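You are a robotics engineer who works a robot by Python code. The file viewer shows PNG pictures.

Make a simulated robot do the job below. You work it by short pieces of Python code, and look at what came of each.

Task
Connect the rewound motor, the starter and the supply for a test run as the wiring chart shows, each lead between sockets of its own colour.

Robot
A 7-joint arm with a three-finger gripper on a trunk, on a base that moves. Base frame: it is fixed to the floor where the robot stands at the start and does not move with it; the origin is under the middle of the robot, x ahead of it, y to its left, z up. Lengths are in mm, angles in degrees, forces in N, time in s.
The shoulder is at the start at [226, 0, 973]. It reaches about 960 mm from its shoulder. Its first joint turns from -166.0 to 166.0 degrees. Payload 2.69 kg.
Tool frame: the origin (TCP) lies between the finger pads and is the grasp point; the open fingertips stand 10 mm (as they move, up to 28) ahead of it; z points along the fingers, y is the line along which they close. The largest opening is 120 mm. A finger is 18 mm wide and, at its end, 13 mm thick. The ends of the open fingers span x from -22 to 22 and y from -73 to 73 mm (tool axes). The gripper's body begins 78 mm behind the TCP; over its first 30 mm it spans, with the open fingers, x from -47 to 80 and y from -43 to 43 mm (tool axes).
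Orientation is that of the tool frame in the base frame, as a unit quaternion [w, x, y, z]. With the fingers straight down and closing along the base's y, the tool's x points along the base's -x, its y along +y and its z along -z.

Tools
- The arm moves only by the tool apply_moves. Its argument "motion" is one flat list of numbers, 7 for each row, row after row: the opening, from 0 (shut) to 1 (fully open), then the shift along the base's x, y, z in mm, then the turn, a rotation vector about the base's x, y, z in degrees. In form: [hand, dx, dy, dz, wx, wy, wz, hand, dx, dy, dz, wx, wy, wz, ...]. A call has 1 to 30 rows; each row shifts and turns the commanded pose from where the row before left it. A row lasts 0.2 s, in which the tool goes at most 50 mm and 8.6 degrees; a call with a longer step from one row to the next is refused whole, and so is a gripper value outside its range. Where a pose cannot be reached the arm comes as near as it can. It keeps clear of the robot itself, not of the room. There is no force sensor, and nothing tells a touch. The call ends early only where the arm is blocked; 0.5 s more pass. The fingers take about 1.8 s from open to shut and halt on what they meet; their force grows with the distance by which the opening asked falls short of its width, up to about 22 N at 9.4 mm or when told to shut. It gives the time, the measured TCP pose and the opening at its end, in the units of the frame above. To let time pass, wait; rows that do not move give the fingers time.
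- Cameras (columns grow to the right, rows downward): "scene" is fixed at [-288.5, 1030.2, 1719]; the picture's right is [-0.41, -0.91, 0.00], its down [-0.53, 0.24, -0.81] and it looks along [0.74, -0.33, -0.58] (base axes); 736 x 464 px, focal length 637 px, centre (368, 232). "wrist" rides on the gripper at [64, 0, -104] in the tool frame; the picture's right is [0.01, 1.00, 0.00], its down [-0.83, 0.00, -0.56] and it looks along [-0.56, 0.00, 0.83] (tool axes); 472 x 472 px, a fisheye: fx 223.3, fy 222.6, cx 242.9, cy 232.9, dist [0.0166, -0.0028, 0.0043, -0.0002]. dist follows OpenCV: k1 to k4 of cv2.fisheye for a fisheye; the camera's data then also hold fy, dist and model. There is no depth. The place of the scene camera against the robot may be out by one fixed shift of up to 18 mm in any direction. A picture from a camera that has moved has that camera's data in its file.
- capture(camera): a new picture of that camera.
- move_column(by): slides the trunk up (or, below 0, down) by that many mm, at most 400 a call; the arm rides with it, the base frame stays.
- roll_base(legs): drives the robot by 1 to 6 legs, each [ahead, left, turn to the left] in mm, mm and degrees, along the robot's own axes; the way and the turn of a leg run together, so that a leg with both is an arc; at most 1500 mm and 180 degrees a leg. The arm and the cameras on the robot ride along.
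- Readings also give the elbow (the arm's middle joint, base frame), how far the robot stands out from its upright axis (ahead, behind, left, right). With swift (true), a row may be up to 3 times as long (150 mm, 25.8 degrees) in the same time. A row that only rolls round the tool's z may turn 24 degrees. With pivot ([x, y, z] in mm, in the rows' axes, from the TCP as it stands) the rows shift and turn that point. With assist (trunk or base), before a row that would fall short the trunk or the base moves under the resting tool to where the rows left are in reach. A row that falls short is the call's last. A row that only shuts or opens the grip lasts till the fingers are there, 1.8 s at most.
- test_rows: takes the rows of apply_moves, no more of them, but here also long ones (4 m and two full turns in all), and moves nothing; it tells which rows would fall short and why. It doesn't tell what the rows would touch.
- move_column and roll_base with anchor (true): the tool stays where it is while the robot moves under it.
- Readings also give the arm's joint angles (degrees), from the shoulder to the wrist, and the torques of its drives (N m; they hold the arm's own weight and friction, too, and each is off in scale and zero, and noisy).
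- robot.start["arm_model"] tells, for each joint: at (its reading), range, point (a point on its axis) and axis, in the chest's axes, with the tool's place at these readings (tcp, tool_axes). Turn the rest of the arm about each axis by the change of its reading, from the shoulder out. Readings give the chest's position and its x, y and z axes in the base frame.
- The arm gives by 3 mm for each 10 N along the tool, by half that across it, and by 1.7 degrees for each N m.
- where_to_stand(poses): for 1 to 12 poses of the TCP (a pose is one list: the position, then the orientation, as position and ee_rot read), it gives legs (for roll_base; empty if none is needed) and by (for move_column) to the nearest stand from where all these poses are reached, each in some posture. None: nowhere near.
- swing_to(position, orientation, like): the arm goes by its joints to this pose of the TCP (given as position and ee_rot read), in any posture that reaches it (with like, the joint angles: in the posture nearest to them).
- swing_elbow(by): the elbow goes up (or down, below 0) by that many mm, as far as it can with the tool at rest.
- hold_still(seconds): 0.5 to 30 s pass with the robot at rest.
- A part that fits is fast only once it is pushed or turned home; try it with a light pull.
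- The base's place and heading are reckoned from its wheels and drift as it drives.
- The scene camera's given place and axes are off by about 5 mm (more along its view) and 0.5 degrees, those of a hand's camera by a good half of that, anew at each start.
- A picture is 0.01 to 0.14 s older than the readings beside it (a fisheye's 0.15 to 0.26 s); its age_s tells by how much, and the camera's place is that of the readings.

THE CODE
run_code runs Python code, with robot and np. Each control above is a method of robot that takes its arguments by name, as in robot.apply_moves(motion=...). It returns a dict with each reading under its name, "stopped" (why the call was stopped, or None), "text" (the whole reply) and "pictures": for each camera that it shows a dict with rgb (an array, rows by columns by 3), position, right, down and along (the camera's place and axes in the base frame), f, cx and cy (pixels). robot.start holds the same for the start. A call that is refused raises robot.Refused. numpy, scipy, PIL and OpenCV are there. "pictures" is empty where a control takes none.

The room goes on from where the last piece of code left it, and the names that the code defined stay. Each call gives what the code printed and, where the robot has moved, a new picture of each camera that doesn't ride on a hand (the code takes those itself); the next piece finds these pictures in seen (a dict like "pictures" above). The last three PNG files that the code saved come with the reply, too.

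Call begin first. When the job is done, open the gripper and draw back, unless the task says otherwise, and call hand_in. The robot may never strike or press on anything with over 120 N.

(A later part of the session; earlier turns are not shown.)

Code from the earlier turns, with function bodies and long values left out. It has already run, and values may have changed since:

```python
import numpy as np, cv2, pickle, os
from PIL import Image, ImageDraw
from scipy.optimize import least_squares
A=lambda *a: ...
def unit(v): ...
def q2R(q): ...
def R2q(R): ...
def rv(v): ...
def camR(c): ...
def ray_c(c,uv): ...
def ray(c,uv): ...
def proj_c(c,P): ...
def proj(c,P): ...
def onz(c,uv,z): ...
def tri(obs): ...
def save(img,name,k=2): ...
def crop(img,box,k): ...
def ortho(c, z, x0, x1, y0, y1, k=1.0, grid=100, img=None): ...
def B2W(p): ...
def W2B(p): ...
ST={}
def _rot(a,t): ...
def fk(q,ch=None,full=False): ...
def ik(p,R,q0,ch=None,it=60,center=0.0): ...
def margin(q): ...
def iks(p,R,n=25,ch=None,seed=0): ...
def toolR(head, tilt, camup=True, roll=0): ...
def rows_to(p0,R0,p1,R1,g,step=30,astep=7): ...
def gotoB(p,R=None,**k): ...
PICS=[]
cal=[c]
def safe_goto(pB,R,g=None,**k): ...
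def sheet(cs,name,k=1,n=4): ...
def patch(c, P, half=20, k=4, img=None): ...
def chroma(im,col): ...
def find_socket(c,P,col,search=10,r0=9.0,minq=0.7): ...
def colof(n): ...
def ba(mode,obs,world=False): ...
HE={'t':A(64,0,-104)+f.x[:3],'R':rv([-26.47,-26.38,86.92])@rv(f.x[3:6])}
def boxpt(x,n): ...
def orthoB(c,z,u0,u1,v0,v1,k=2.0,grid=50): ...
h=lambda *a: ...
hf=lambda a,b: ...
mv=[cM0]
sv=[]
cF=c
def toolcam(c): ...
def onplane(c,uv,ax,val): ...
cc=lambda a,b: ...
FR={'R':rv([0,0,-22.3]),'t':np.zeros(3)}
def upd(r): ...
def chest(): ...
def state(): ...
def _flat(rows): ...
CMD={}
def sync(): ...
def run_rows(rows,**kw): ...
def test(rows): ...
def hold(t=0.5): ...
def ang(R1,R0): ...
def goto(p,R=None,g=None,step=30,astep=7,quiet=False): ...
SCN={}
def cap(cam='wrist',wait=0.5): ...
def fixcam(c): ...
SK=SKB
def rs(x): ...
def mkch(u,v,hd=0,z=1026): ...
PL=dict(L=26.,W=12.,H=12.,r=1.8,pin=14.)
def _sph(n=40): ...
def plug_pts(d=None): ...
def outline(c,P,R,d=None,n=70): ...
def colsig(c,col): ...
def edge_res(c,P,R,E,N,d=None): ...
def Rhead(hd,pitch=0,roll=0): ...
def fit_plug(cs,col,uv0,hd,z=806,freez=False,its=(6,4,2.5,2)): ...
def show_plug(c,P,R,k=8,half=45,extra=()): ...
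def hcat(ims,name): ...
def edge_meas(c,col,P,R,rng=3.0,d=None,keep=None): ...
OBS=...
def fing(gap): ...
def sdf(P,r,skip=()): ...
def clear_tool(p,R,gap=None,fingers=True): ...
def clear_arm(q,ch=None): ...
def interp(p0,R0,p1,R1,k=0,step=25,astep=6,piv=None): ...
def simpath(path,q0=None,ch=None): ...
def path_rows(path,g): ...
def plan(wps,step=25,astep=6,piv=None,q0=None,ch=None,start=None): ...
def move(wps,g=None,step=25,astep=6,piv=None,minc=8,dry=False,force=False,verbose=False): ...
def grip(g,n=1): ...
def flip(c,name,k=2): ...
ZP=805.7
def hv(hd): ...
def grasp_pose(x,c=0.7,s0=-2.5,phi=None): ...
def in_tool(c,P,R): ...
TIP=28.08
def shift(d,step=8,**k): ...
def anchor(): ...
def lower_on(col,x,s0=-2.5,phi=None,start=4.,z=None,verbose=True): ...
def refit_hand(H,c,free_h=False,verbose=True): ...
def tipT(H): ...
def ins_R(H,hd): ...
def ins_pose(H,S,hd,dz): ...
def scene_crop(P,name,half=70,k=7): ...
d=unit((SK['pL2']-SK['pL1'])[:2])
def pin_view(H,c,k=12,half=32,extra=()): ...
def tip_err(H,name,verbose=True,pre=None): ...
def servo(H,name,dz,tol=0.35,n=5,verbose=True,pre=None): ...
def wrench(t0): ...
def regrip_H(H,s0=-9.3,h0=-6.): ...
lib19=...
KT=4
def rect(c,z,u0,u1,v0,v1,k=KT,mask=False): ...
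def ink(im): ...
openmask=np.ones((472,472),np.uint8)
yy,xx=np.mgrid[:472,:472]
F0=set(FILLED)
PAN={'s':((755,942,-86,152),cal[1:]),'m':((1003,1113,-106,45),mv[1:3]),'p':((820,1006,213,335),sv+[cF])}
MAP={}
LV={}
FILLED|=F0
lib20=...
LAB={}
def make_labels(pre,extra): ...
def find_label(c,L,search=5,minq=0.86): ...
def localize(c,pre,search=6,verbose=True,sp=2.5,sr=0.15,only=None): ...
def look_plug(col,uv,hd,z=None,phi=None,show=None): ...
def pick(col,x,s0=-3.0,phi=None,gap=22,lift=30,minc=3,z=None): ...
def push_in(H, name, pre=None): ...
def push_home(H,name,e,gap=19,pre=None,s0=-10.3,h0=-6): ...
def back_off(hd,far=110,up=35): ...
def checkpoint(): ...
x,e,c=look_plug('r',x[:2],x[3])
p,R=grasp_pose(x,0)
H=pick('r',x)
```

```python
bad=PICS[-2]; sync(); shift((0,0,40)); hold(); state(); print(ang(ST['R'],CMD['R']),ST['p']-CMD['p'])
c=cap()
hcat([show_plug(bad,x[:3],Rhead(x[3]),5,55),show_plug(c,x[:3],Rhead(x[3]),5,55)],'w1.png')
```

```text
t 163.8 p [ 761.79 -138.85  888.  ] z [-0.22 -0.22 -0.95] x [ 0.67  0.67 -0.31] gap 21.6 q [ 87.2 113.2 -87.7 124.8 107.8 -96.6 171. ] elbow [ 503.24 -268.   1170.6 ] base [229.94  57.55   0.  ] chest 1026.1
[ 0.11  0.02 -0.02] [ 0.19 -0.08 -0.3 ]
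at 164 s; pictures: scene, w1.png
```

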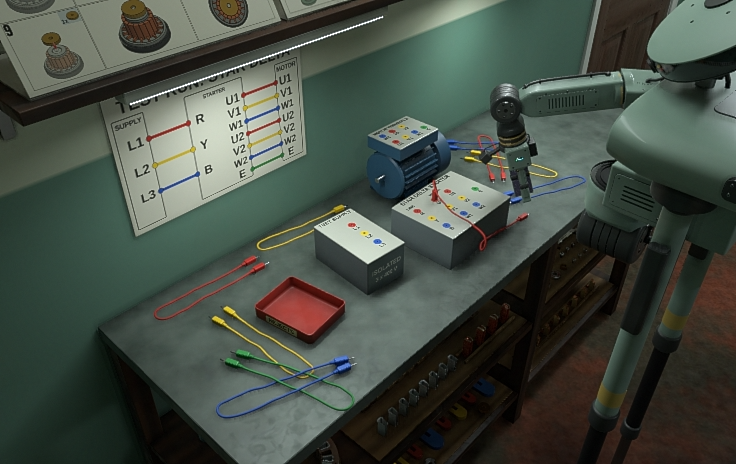

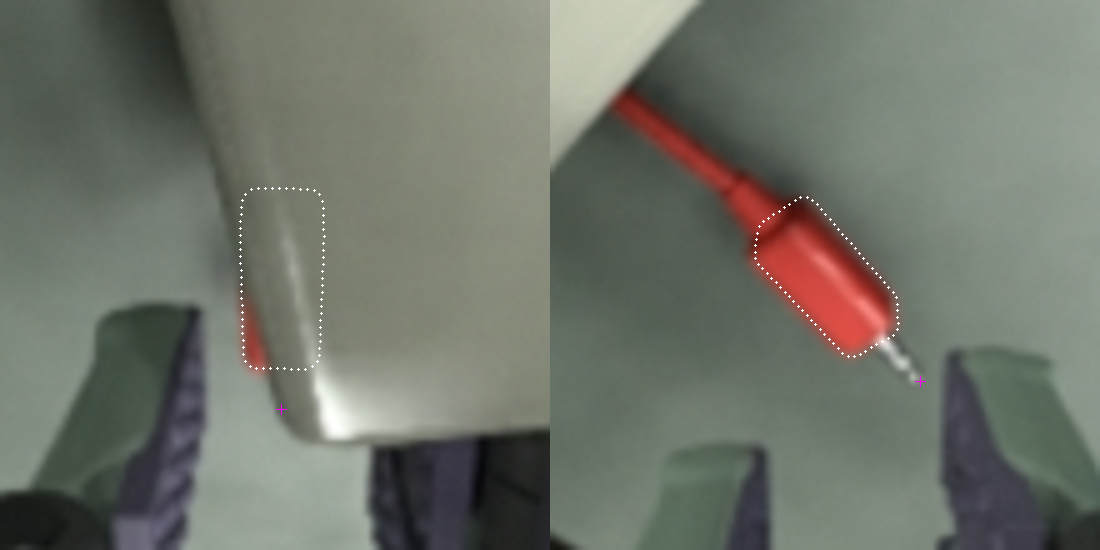

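```python
lib21=r'''
def _goodfit(x,e,n,x0,dp=6,dh=10):
    return e<0.8 and n>=32 and np.linalg.norm(x[:2]-x0[:2])<dp and abs(x[3]-x0[3])<dh
def look_plug(col,uv,hd,z=None,show=None,wide=18):
    z=ZP if z is None else z
    c=cap(); best=None
    im=patch(c,A(uv[0],uv[1],z+2),18+wide,2); m=(chroma(im,col)>35).astype(np.float32)
    yy,xx=np.mgrid[-36:37,-36:37]/2.
    for dh in range(-30,31,6):
        hh=hv(hd+dh); s=-yy*hh[0]-xx*hh[1]; t=yy*hh[1]-xx*hh[0]
        T=((abs(s)<13.5)&(abs(t)<6)).astype(np.float32); T-=0.6*((abs(s)<16)&(abs(t)<10)&(T==0))
        r=cv2.matchTemplate(m,T,cv2.TM_CCORR); i,j=np.unravel_index(r.argmax(),r.shape)
        if best is None or r.max()>best[0]: best=(r.max(),A(uv[0]+wide-i/2,uv[1]+wide-j/2),hd+dh)
    x,e,n=fit_plug([c],col,best[1],best[2],z); print('  plug',x,round(e,2),n)
    show_plug(c,x[:3],Rhead(x[3]),5,50).save(show or 'pick.png')
    if e>0.8 or n[0]<32: raise RuntimeError('poor plug fit')
    return x,e,c
def lower_on(col,x,s0=-2.5,phi=None,start=4.,z=None,blind=False):
    z=ZP if z is None else z; corner=A(22,0,TIP)
    p,R=grasp_pose(x,start+5,s0,phi); move([(p,R)],minc=0,step=10)
    for it in range(3):
        c=cap()
        if not blind:
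            y,e,n=fit_plug([c],col,x[:2],x[3],z,its=(4,2.5,2))
            if not _goodfit(y,e,n[0],x):
                show_plug(c,x[:3],Rhead(x[3]),5,50).save('pick.png'); raise RuntimeError('bad fit %s %s %s'%(y,e,n))
            x=y
        p,R=grasp_pose(x,start,s0,phi); d=p-ST['p']; w=ang(R,ST['R'])
        if it and (blind or np.linalg.norm(d[:2])<0.8 and abs(w[2])<1): break
        if it: d[2]=0
        goto(CMD['p']+d,rv([0,0,w[2]])@CMD['R'],step=8,quiet=True)
    t0=ST['tau'].copy(); hist=[]
    if blind:
        shift((0,0,-start-0.5),step=3)
        for i in range(4):
            shift((0,0,-1.5),step=3); hold(); F=wrench(t0)[2]; hist.append(round(float(F),1))
            if F>4.5: break
        else: raise RuntimeError('no touch %s'%hist)
        shift((0,0,0.8)); c=cap(); cl=0; Rt=c['tR'].T@Rhead(x[3]); Pt=c['tR'].T@(x[:3]-c['tp']); Pt+=Rt[:,2]*(5.8-(Pt-corner)@Rt[:,2]); y=x
    else:
        ref=[proj(c,x[:3])]
        def row(dz):
            shift((0,0,dz),step=3); c=cap(); y,e,n=fit_plug([c],col,x[:2],x[3],z,its=(4,3,2))
            if not _goodfit(y,e,n[0],x): show_plug(c,x[:3],Rhead(x[3]),5,50).save('pick.png'); raise RuntimeError('bad fit %s %s %s'%(y,e,n))
            ref[0]=proj(c,y[:3]); return c,y,ref[0][1]
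        k=proj(c,x[:3]+A(0,0,1))[1]-ref[0][1]
        c,y,v0=row(-start-0.5)
        for i in range(4):
            c,y,v=row(-2); m=(v-v0)/k; F=wrench(t0)[2]; hist.append((round(float(m),2),round(float(F),1))); v0=v
            if (m<0.6 and F>1.5) or F>9: break
        else: raise RuntimeError('no touch %s'%hist)
        vc=v; c,y,v=row(1.6); cl=max((vc-v)/k,0)
        up=c['tR'][2]; d=HE['R']@ray_c(c,ref[0]); t=((5.8-cl)-(HE['t']-corner)@up)/(d@up)
        Pt=HE['t']+d*t; Rt=c['tR'].T@Rhead(y[3])
    print('  touch',hist,'clear',round(cl,2),'tip z',round((c['tp']+c['tR']@corner)[2],1),'plug in tool',Pt,'yaw',round(float(np.degrees(Rt[1,0])),1))
    return dict(col=col,P=Pt,R=Rt,pic=c,x=y)
def pick(col,x,s0=-3.0,phi=None,gap=22,lift=30,minc=3,z=None,blind=False):
    p,R=grasp_pose(x,22,s0,phi); move([(p,R)],g=gap/120,minc=minc)
    if not blind: x,e,c=look_plug(col,x[:2],x[3],z,wide=6)
    p,R=grasp_pose(x,0,s0,phi); cl=(clear_tool(p,R,fingers=False),sdf(p+fing(gap)[:,:3]@R.T,fing(gap)[:,3],skip=('bench',)))
    if min(cl[0][0],cl[1][0])<3: raise RuntimeError('no room %s'%(cl,))
    H=lower_on(col,x,s0,phi,z=z,blind=blind)
    grip(0); hold(0.5); shift((0,0,lift),step=10); c=cap(); H['pic2']=c; HH['H']=H
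    H0=dict(H); H['R']=rv([0,0,0])@H['R']; a=H['R'][:,0].copy(); a[1]=0; a=unit(a); H['R']=np.stack([a,A(0,1,0)*np.sign(H['R'][1,1]),np.cross(a,A(0,1,0)*np.sign(H['R'][1,1]))],1); H['P']=H['P']*A(1,0,1)
    try: refit_hand(H,c)
    finally: hcat([pin_view(H0,H['pic'],6,36),pin_view(H,c,6,36)],'pick.png')
    if not 10.5<ST['gap']<13.2: raise RuntimeError('GAP %s'%ST['gap'])
    return H
HH={}
'''
open('lib.py','a').write(lib21); exec(lib21)
x,e,c=look_plug('r',x[:2],x[3],wide=6)
H=pick('r',x,blind=True,lift=45)
```

```text
plug [ 751.83 -141.19  805.7   -97.49] 0.2 [55]
  touch [7.1] clear 0 tip z 800.0 plug in tool [-1.26 -0.68 29.53] yaw 0.2
refit ds,dy,dyaw [ 1.38 -0.05  0.15] rms 0.81 54 P [-2.57 -0.05 29.96] axis [-0.95  0.    0.31]
at 174 s; pictures: scene, pick.png
```

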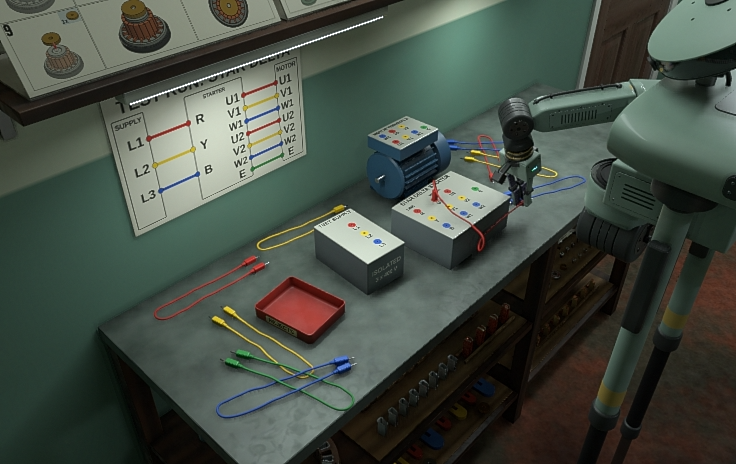

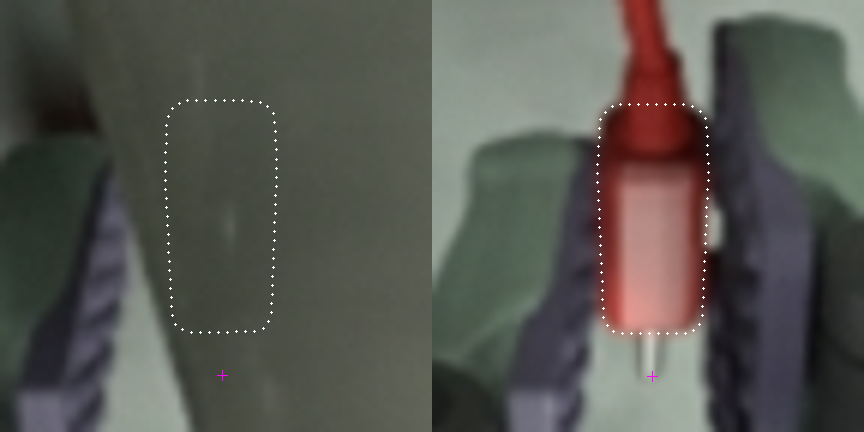

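```python
p,R=ins_pose(H,SK['mU1'],75,35)
move([(CMD['p']+A(0,-10,110),None),((975,-250,1030),R)],step=20,astep=5)
im1=scene_crop(A(950,0,930),None,110,4)
move([((985,-60,1060),R),(p,R)],step=20,astep=5)
state(); hcat([im1,scene_crop(A(950,0,930),None,110,4)],'w2.png')
e,cl=tip_err(H,'mU1'); flip(cl,'w1.png',1.5)
```

```text
t 183.6 p [1032.46   -4.62 1046.8 ] z [ 0.25  0.92 -0.31] x [0.09 0.3  0.95] gap 11.9 q [ 64.2  80.7 -64.2  80.6 137.7 -74.9 121.7] elbow [ 639.58 -253.13  982.7 ] base [229.94  57.55   0.  ] chest 1027.8
  loc mU1 mV1 mW1 mv1 d [-0.7  -1.03 -0.47 -0.01  0.    0.  ] sd [0.21 0.22 0.45] chi 0.21
  tip-socket [ 1.33 -1.22 33.  ] tau [-0.42 24.54  8.78  2.66  1.9   0.74 -0.01]
at 184 s; pictures: scene, w2.png, w1.png
```

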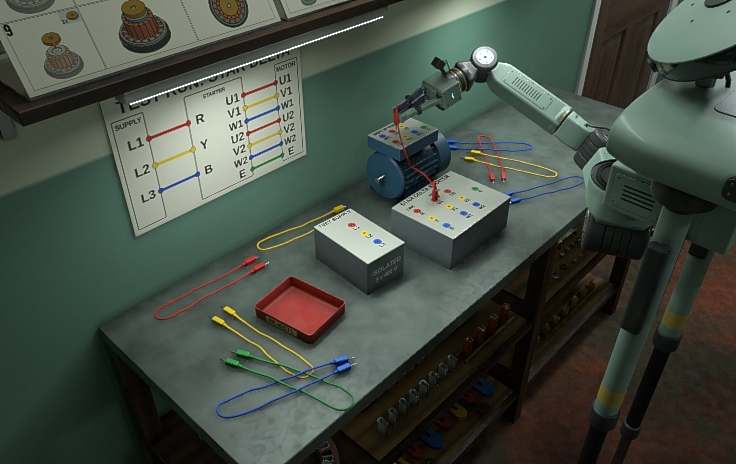

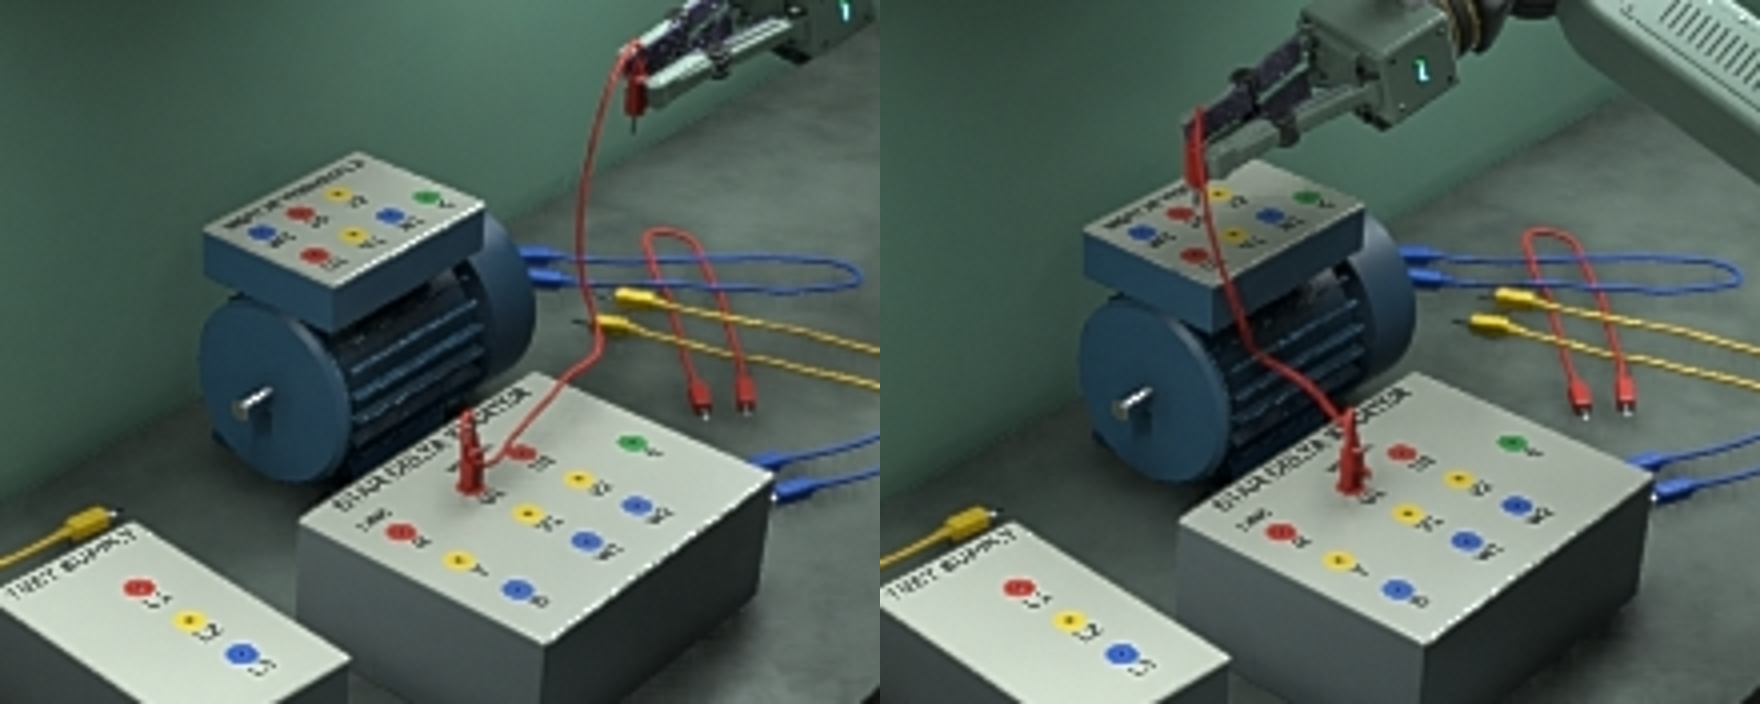

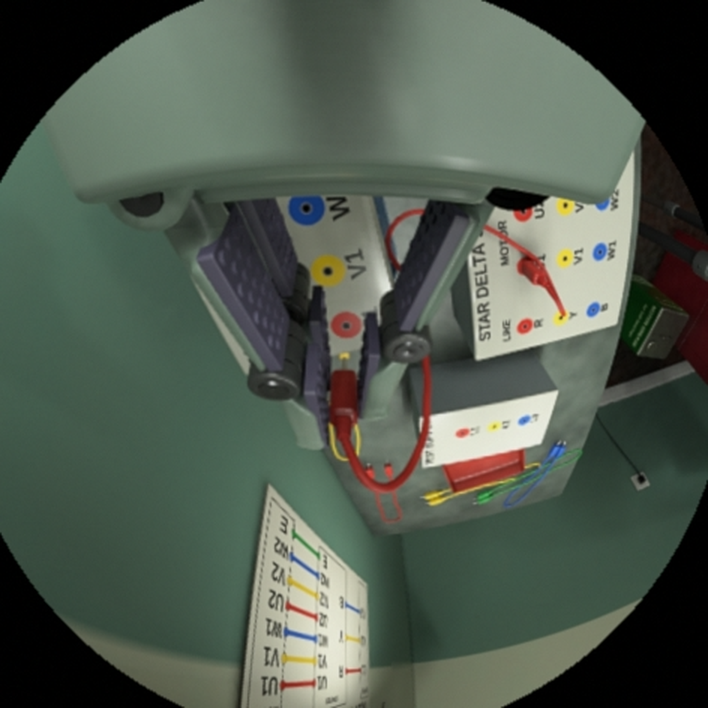

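```python
servo(H,'mU1',12,tol=1.5,verbose=False); e,cl=servo(H,'mU1',4); pin_view(H,cl,7,36,[SK['mU1']]).save('w1.png')
e,cl=push_in(H,'mU1'); H2=push_home(H,'mU1',e)
```

```text
loc mv1 t0 t1 t2 t3 d [-0.17 -1.21 -0.56 -0.01 -0.   -0.07] sd [0.21 0.25 0.37] chi 0.21
  tip-socket [-0.84  0.71 12.45] tau [-0.27 24.32  8.6   3.25  1.94  0.75 -0.06]
  loc mv1 mw1 t0 t1 t2 t3 d [-1.11 -1.04 -0.52 -0.   -0.   -0.06] sd [0.15 0.17 0.29] chi 0.24
  tip-socket [-0.12 -0.18  2.76] tau [-0.09 24.6   8.84  3.48  1.91  0.69  0.  ]
  loc mv1 mw1 t0 t1 t2 t3 d [ 0.13 -1.22  0.07 -0.   -0.01 -0.07] sd [0.16 0.18 0.3 ] chi 0.25
  tip-socket [-0.1  -0.18  4.25] tau [-0.15 24.18  8.72  3.37  1.92  0.72 -0.07]
  in: room 9.6 last [-12.79   0.4    0.49  -9.12   9.41   7.  ] entry [-2.79  0.35  0.4  -2.13  1.62  7.  ]
  home: gap 12.3 from -9.2 travel,F [[-0.0, 4.1], [-0.1, 8.6], [-0.3, 10.0], [-2.9, 8.5], [-4.6, 9.1], [-4.7, 14.8], [-4.7, 16.9]] => depth 14.0 finger over panel 2.7 pull -7.8 moved 0.06
at 215 s; pictures: scene, w1.png, home.png
```

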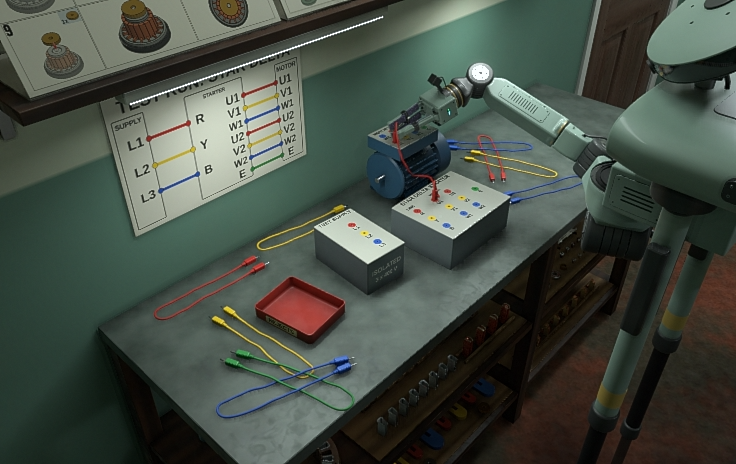

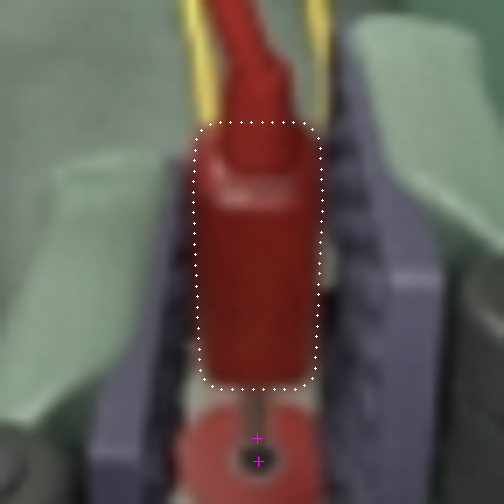

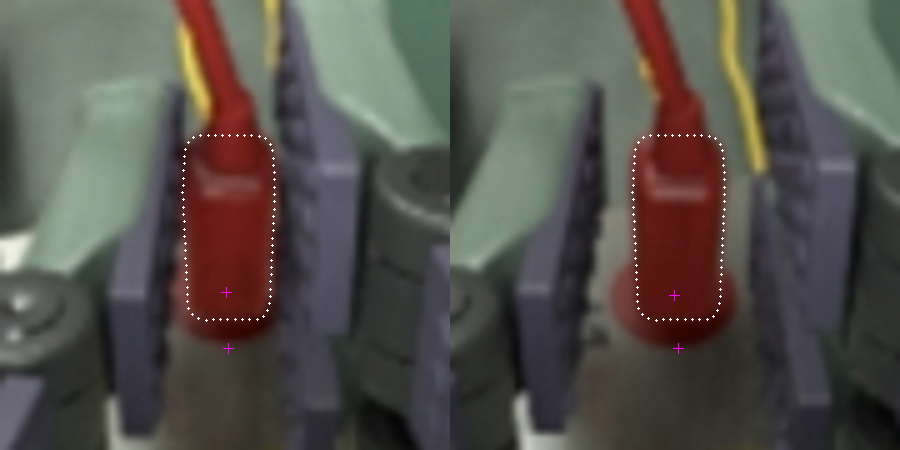

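```python
lib22=r'''
def push_home(H,name,e,gap=19,pre=None,s0=-10.3,h0=-6):
    d0=e[2]; grip(gap/120); H2=regrip_H(H,s0,h0)
    e1,cl=tip_err(H2,name,False,pre)
    for i in range(3):
        shift(A(0,0,d0)-e1,step=4); e1,cl=tip_err(H2,name,False,pre)
        if np.linalg.norm(e1[:2])<0.8 and abs(e1[2]-d0)<0.8: break
    t0=ST['tau'].copy(); grip(0); e,cl=tip_err(H2,name,False,pre); z=z0=e[2]; log=[]; g=ST['gap']
    for i in range(9):
        shift((0,0,-2),step=2); z-=2; e,cl=tip_err(H2,name,False,pre); F=wrench(t0); log.append((e[2]-z0,F[2]))
        if F[2]>18 or e[2]-z>8.5: break
    fin=(cl['tp']+cl['tR']@A(-22,0,TIP)-SK[name])[2]; ca=cl; zz=e[2]; over=e[2]-z
    shift((0,0,over+0.4),step=3); e,cl=tip_err(H2,name,False,pre); Fp=wrench(t0)[2]
    print('  home: gap',g,'from',round(d0,1),'travel,F',A(log).round(1).tolist(),'=> depth',round(-(d0+zz-z0),1),'finger over panel',round(fin,1),'pull',round(Fp,1),'moved',round(e[2]-zz,2))
    shift((0,0,-over),step=2); shift((0,0,over-1.0),step=3); grip(gap/120); FILLED.add(name); cb=cap()
    hcat([pin_view(H2,k,4,45,[SK[name]]) for k in (ca,localize(cb,pre or name[0],verbose=False))],'home.png')
    OBS['plug_'+name]=(tuple(SK[name]+A(-7,-7,0)),tuple(SK[name]+A(7,7,38))); checkpoint()
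    return H2
def back_off(hd,name,far=110,up=35):
    o=OBS.pop('plug_'+name,None)
    try: move([(CMD['p']-hv(hd)*40+A(0,0,10),None),(CMD['p']-hv(hd)*far+A(0,0,up),None)],minc=-2,step=15)
    finally:
        if o: OBS['plug_'+name]=o
HN=dict(P=A(-2.8,0,30.1),R=np.stack([A(-0.951,0,0.309),A(0,1,0),A(-0.309,0,-0.951)],1))
'''
open('lib.py','a').write(lib22); exec(lib22)
back_off(75,'mU1',130,35)
for n in FILLED: OBS['plug_'+n]=(tuple(SK[n]+A(-7,-7,0)),tuple(SK[n]+A(7,7,38)))
scene_crop(A(950,0,930),'w2.png',110,4)
x=A(1020,-280,ZP,15); p,R=grasp_pose(x,70)
move([((985,-260,1030),toolR(60,50)),(p+A(0,0,80),R),(p,R)],g=24/120,verbose=True)
x,e,c=look_plug('y',x[:2],x[3]); print(H['R'])
for hd in (30,45,60):
    pi,Ri=ins_pose(HN,SK['sV1'],hd,35); path,info=plan([(p+A(0,0,120),None),(pi+A(0,-60,50),Ri),(pi,Ri),(pi-A(0,0,45),Ri)]); print(hd,info[1],info[3])
```

```text
plan {'err': np.float64(0.0), 'margin': 17, 'arm': (116, 'shelf'), 'tool': (50, 'mbox'), 'q': array([ 72.26,  88.76, -59.14,  57.76, 120.71, -98.18, 115.86]), 'k': 0}
  plan {'err': np.float64(0.0), 'margin': 17, 'arm': (87, 'shelf'), 'tool': (78, 'shelf'), 'q': array([ 71.38,  97.19, -71.58,  70.54,  95.35, -92.26, -13.89]), 'k': 0}
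  plan {'err': np.float64(0.0), 'margin': 24, 'arm': (110, 'shelf'), 'tool': (73, 'bench'), 'q': array([ 73.79,  90.85, -76.01,  76.01,  91.46, -86.23, -12.87]), 'k': 0}
  test: every row is in reach
  plug [1022.41 -281.14  805.7    19.7 ] 0.28 [55]
[[-0.95  0.   -0.31]
 [ 0.    1.    0.  ]
 [ 0.31 -0.   -0.95]]
30 {'err': np.float64(46.9), 'margin': 0, 'arm': (52, 'shelf'), 'tool': (43, 'shelf'), 'q': array([114.62,  61.72, -68.26, 147.  ,  93.23, -53.12, 172.  ]), 'k': 0} {'err': np.float64(117.4), 'margin': 0, 'arm': (19, 'bench'), 'tool': (3, 'starter'), 'q': array([ 108.56,   -3.9 ,  -69.47,  147.  ,   62.2 , -100.96,  155.03]), 'k': 0}
45 {'err': np.float64(0.0), 'margin': 9, 'arm': (52, 'shelf'), 'tool': (43, 'shelf'), 'q': array([111.82,  66.07, -69.67, 137.78, 116.35, -54.21, 154.18]), 'k': 0} {'err': np.float64(0.0), 'margin': 1, 'arm': (95, 'starter'), 'tool': (3, 'starter'), 'q': array([116.25,  72.41, -94.64, 145.29, 105.6 , -34.17, 149.52]), 'k': 0}
60 {'err': np.float64(0.0), 'margin': 21, 'arm': (52, 'shelf'), 'tool': (43, 'shelf'), 'q': array([102.52,  63.46, -65.73, 126.15, 127.11, -67.73, 140.34]), 'k': 0} {'err': np.float64(0.0), 'margin': 13, 'arm': (88, 'starter'), 'tool': (3, 'starter'), 'q': array([108.25,  57.58, -84.32, 133.88, 115.43, -59.18, 136.26]), 'k': 0}
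at 226 s; pictures: scene, w2.png, pick.png
```

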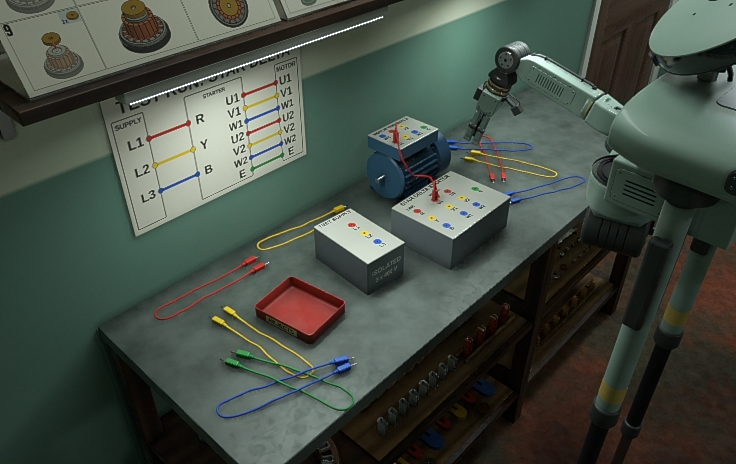

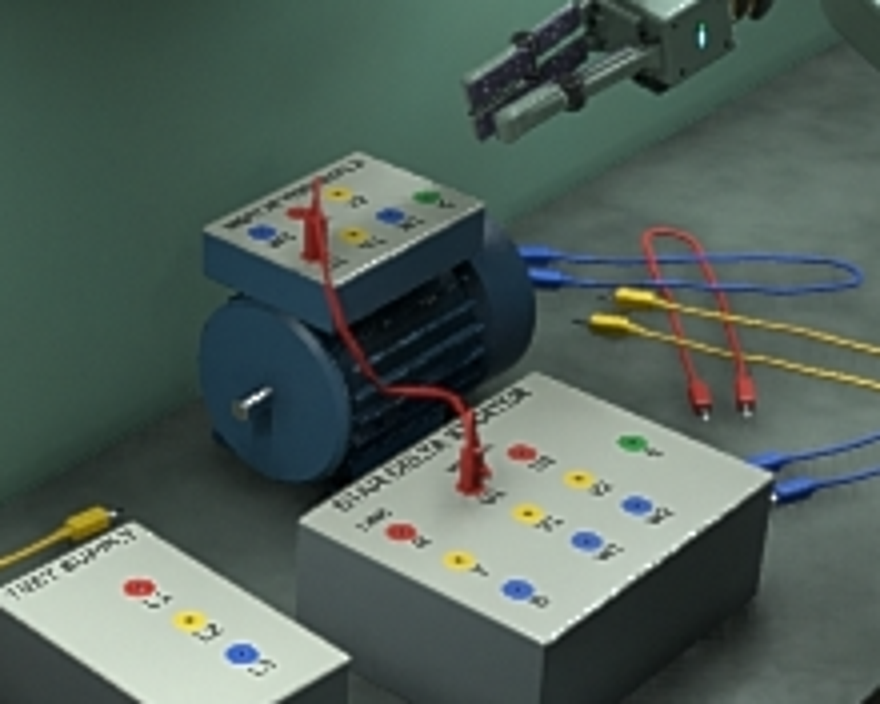

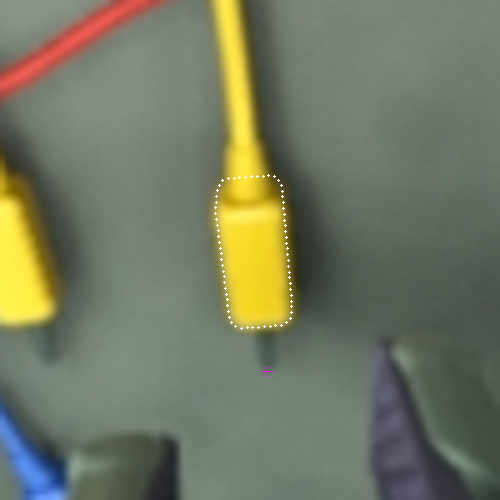

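```python
H=pick('y',x,gap=24)
move([((930,-260,940),toolR(-20,18,False))],step=20,astep=5)
im1=scene_crop(A(930,-260,850),None,90,5)
pi,Ri=ins_pose(H,SK['sV1'],52,35)
move([((850,-170,970),toolR(-100,10,False)),(pi+A(-10,-30,20),Ri),(pi,Ri)],step=20,astep=5)
hcat([im1,scene_crop(A(880,-150,870),None,110,4)],'w2.png')
e,cl=tip_err(H,'sV1'); flip(cl,'w1.png',1.5)
```

```text
plug [1022.25 -281.46  805.7    19.36] 0.5 [55]
  touch [(0.47, 5.9)] clear 0.02 tip z 800.6 plug in tool [-2.8   0.18 29.9 ] yaw -0.3
refit ds,dy,dyaw [ 0.79 -0.18 -0.76] rms 0.9 55 P [-3.56 -0.18 30.14] axis [-0.95 -0.01  0.3 ]
  loc sB sb sv2 d [ 0.11 -0.39 -1.92 -0.03 -0.01  0.06] sd [0.28 0.3  0.44] chi 0.39
  tip-socket [-2.13  0.16 32.5 ] tau [-0.2  11.74  6.31  3.25  0.92  1.27 -0.03]
at 250 s; pictures: scene, pick.png, w2.png, w1.png
```

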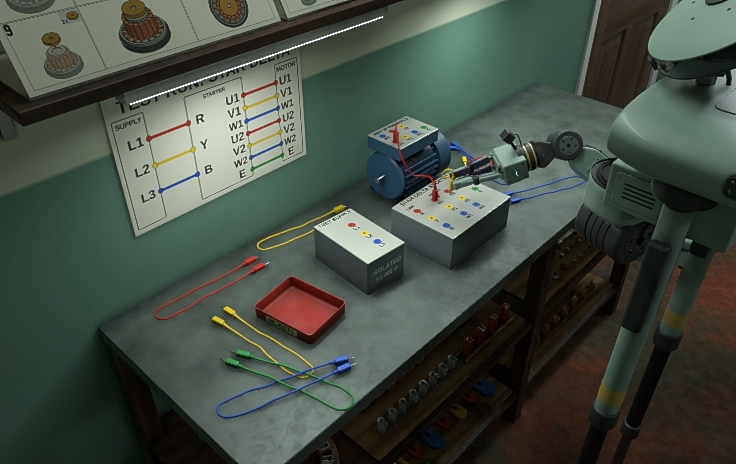

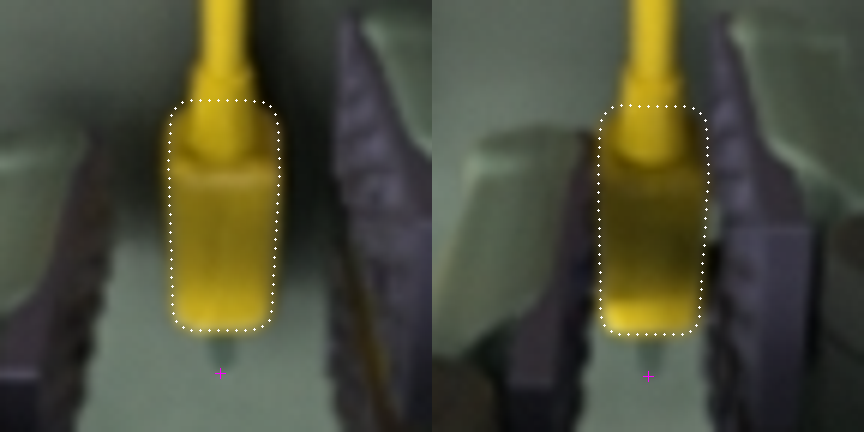

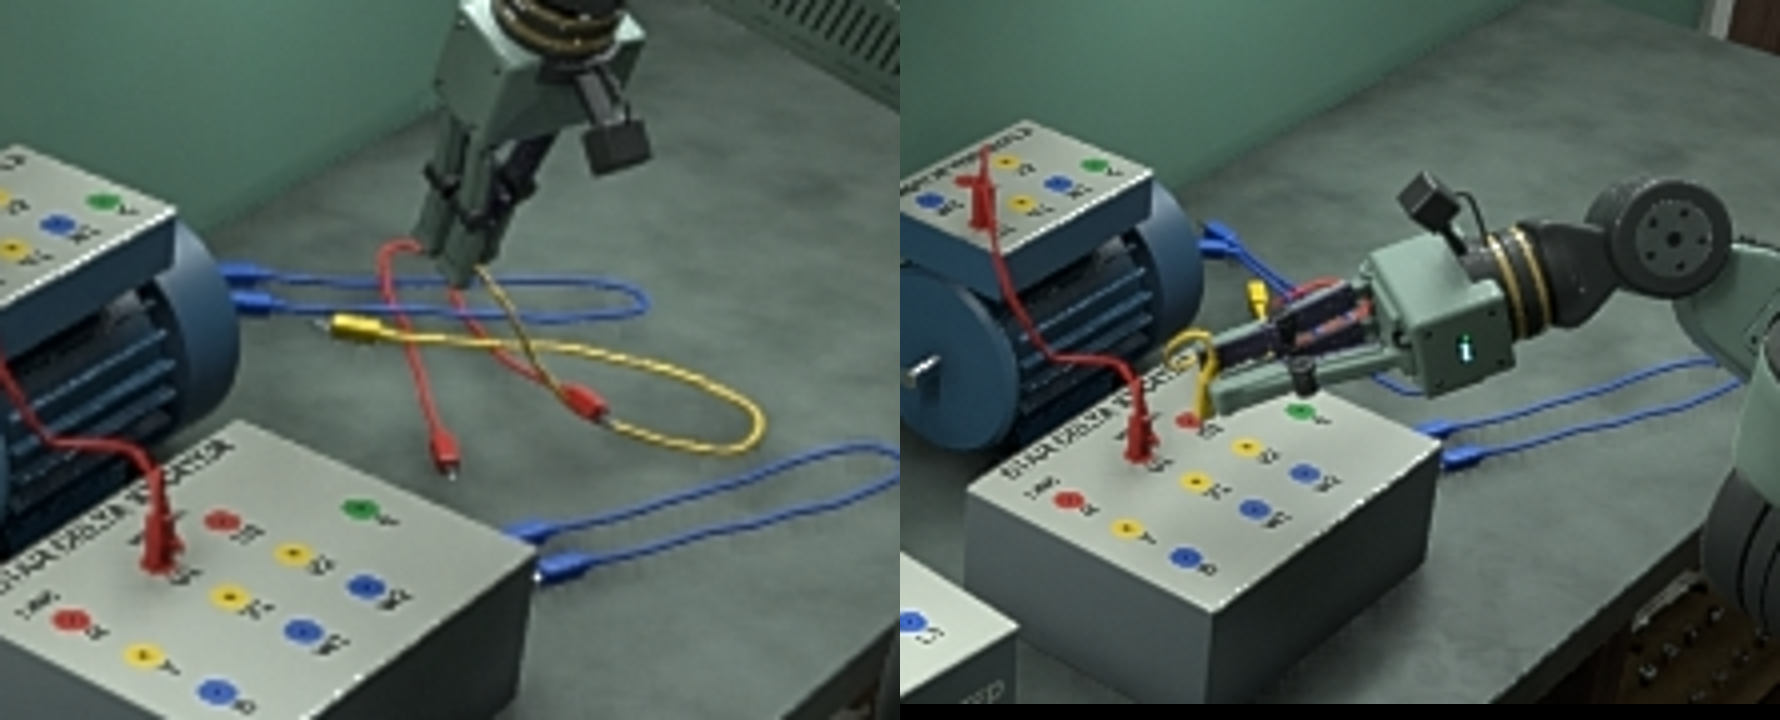

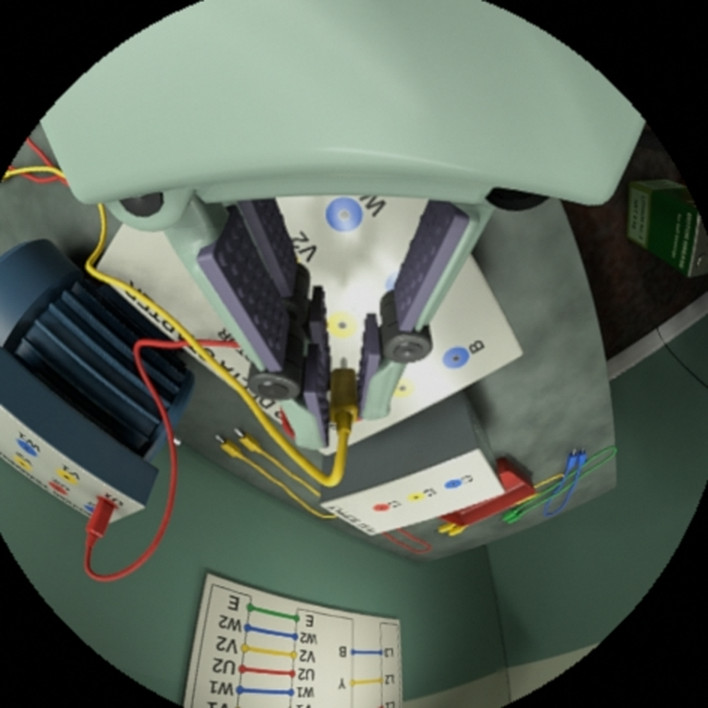

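```python
lib23=r'''
def square(H):
    a=H['R'][:,0].copy(); a[1]=0; a=unit(a); H['R']=np.stack([a,A(0,1,0),np.cross(a,A(0,1,0))],1); H['P']=H['P']*A(1,0.5,1); return H
def plug_in(H,name,pre=None,gap=19):
    servo(H,name,12,tol=1.5,verbose=False,pre=pre); e,cl=servo(H,name,4,verbose=False,pre=pre); im=pin_view(H,cl,5,36,[SK[name]]); im.save('pin.png')
    print('  over',name,e,'marks',cl['n'],'sd',cl['sd'])
    if cl['sd'][:2].max()>0.6: raise RuntimeError('place not sure')
    e,cl=push_in(H,name,pre); H2=push_home(H,name,e,gap,pre)
    hcat([im,Image.open('home.png').copy()],'home.png'); os.remove('pin.png')
'''
open('lib.py','a').write(lib23); exec(lib23)
square(H); plug_in(H,'sV1')
```

```text
over sV1 [0.07 0.34 3.5 ] marks 7 sd [0.26 0.27 0.19]
  in: room 10.5 last [-14.32  -0.25  -0.35  -9.63  13.19  10.  ] entry [-2.32 -0.34 -0.43 -2.61  1.14 11.  ]
  home: gap 11.7 from -9.7 travel,F [[-0.0, 5.3], [-0.3, 10.2], [-3.4, 7.4], [-4.2, 11.1], [-4.2, 16.5], [-4.2, 19.1]] => depth 14.0 finger over panel 3.3 pull -0.6 moved -0.02
at 280 s; pictures: scene, home.png
```

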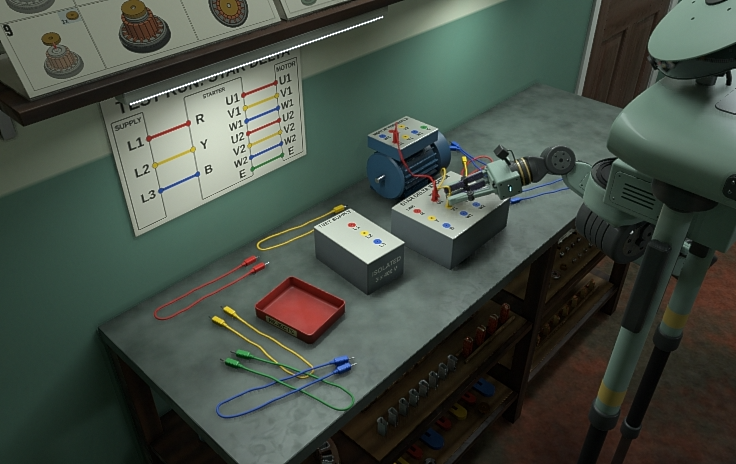

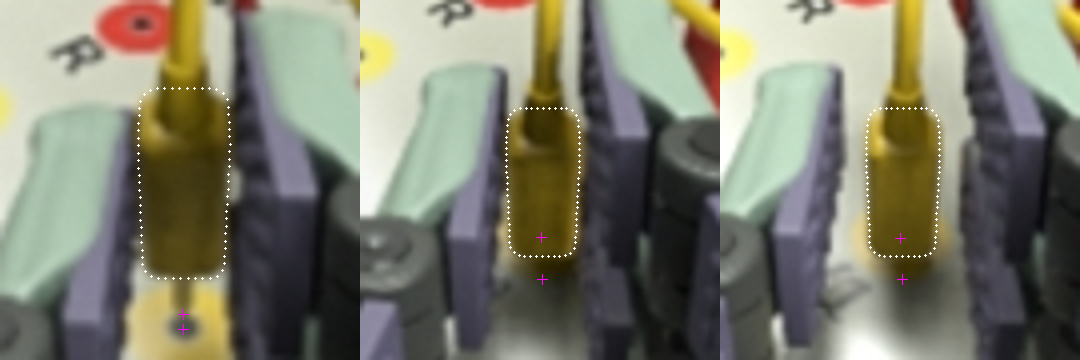

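```python
o=OBS.pop('plug_sV1')
move([(CMD['p']-hv(52)*35+A(0,0,8),None),((780,-70,965),toolR(75,65))],minc=-2,step=15); OBS['plug_sV1']=o
im1=scene_crop(A(900,-50,900),None,100,4)
move([((800,-170,990),toolR(90,20)),((930,-230,970),toolR(0,0,False))])
c=cap(); o=orthoB(c,806,720,1170,-480,-60,1.9,50); hcat([im1,o],'w1.png'); state()
```

```text
t 289.0 p [ 926.32 -228.92  970.2 ] z [-0.  0. -1.] x [-1.    0.01  0.  ] gap 18.9 q [  75.3  103.7  -78.7   85.2  103.  -102.1   12.7] elbow [ 577.01 -269.72 1117.3 ] base [229.94  57.55   0.  ] chest 1029.9
at 289 s; pictures: scene, w1.png
```

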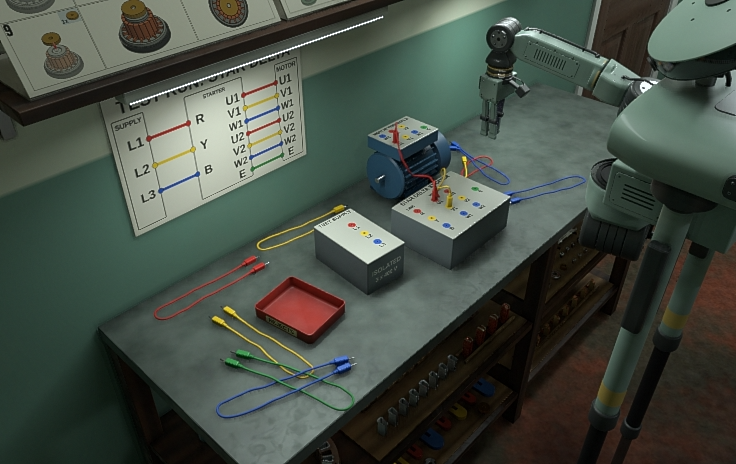

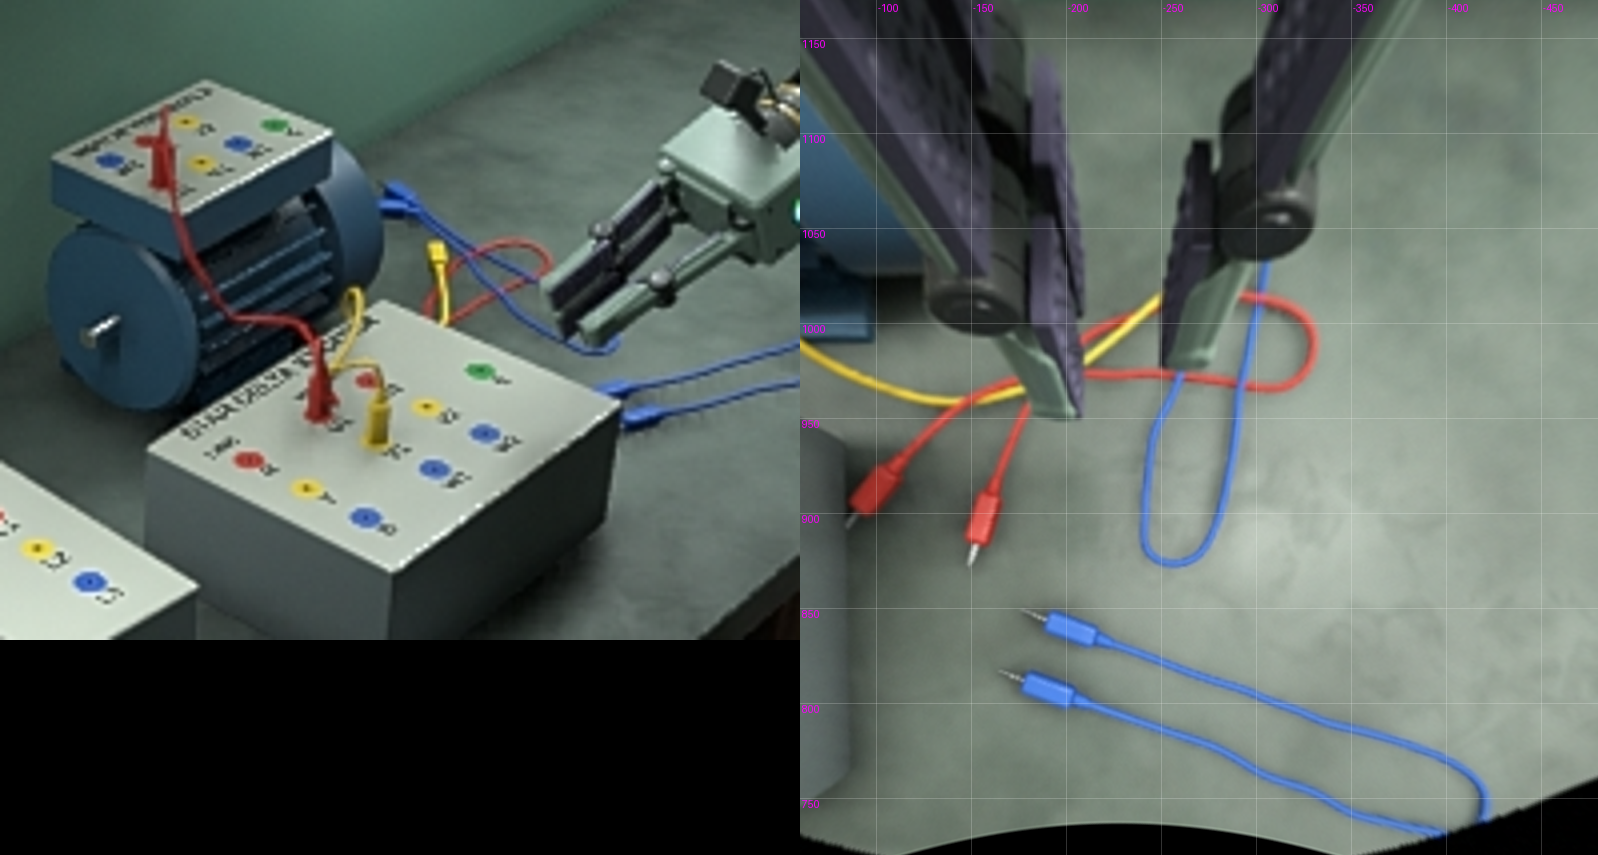

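```python
move([((1010,-240,900),toolR(0,0,False))],g=1.0); hold(1.0)
c=cap(); orthoB(c,804,860,1170,-380,-60,3.4,50).save('w1.png'); state()
```

```text
t 292.0 p [1007.65 -240.12  898.8 ] z [-0.  0. -1.] x [-1.  0.  0.] gap 119.8 q [ 62.6  98.2 -85.4  67.9  96.  -97.5   5.8] elbow [ 651.9  -242.61 1082.8 ] base [229.94  57.55   0.  ] chest 1030.3
at 292 s; pictures: scene, w1.png
```

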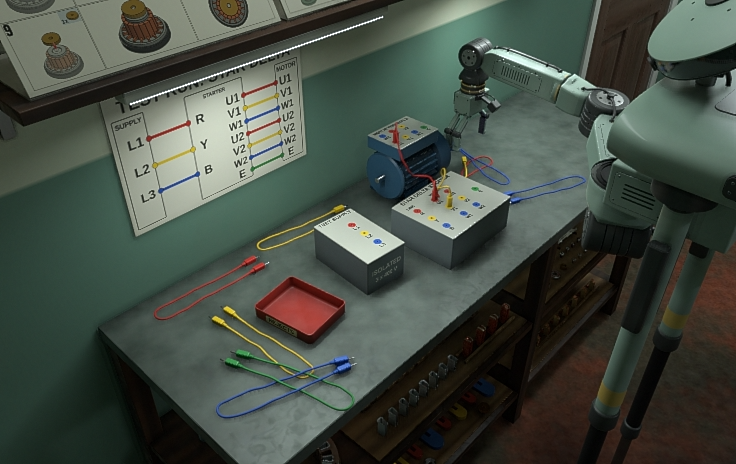

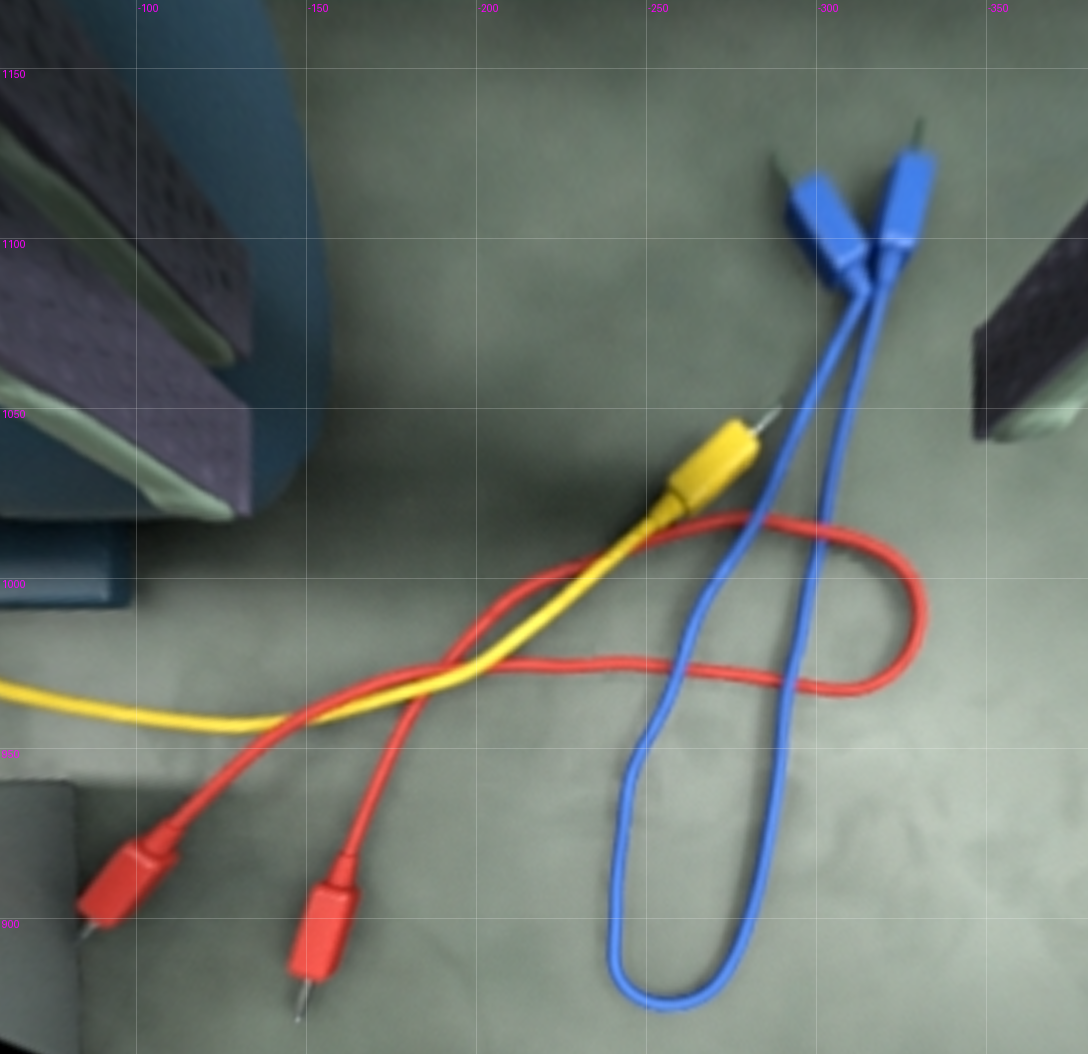

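```python
OBS['motor']=((988,-164,800),(1128,62,942)); OBS['starter']=((757,-83,800),(940,150,889))
x,e,n=fit_plug([c],'r',(910,-97),135,ZP); print(x,e,n)
for s0 in(-12,-15,-18):
    p,R=grasp_pose(x,0,s0); print(s0,clear_tool(p,R,fingers=False),sdf(p+fing(18)[:,:3]@R.T,fing(18)[:,3],skip=('bench',)))
p,R=grasp_pose(x,45,-15)
move([((950,-220,930),toolR(100,10,False)),(p+A(0,-15,25),R),(p,R)],g=18/120,minc=3)
x,e,c=look_plug('r',x[:2],x[3],wide=6); flip(c,'w1.png',1.5)
```

```text
[911.72 -98.85 805.7  139.07] 0.4762889346998027 [58]
-12 (-17.666794725074396, 'motor') (5.462559498405284, 'starter')
-15 (-19.64346885908617, 'motor') (7.427877463994548, 'starter')
-18 (-21.910079830146742, 'motor') (9.393195429583812, 'starter')
  plan {'err': np.float64(0.0), 'margin': 14, 'arm': (112, 'wall'), 'tool': (-8, 'motor'), 'q': array([  71.26,   99.26,  -81.52,   76.91,  107.39, -100.68,  -91.4 ]), 'k': 0}
  plan {'err': np.float64(0.0), 'margin': 10, 'arm': (122, 'mbox'), 'tool': (-21, 'motor'), 'q': array([  65.77,   98.68,  -85.39,   82.95,  113.9 , -104.64, -118.59]), 'k': 0}
  plan {'err': np.float64(0.0), 'margin': 12, 'arm': (93, 'mbox'), 'tool': (-10, 'motor'), 'q': array([  65.48,   97.32,  -87.32,   85.48,  113.12, -101.7 , -116.84]), 'k': 0}
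  test: every row is in reach
Traceback (most recent call last):
  File "code49", line 7, in <module>
    move([((950,-220,930),toolR(100,10,False)),(p+A(0,-15,25),R),(p,R)],g=18/120,minc=3)
    ~~~~^^^^^^^^^^^^^^^^^^^^^^^^^^^^^^^^^^^^^^^^^^^^^^^^^^^^^^^^^^^^^^^^^^^^^^^^^^^^^^^^
RuntimeError: move not made
at 292 s; pictures: scene
```

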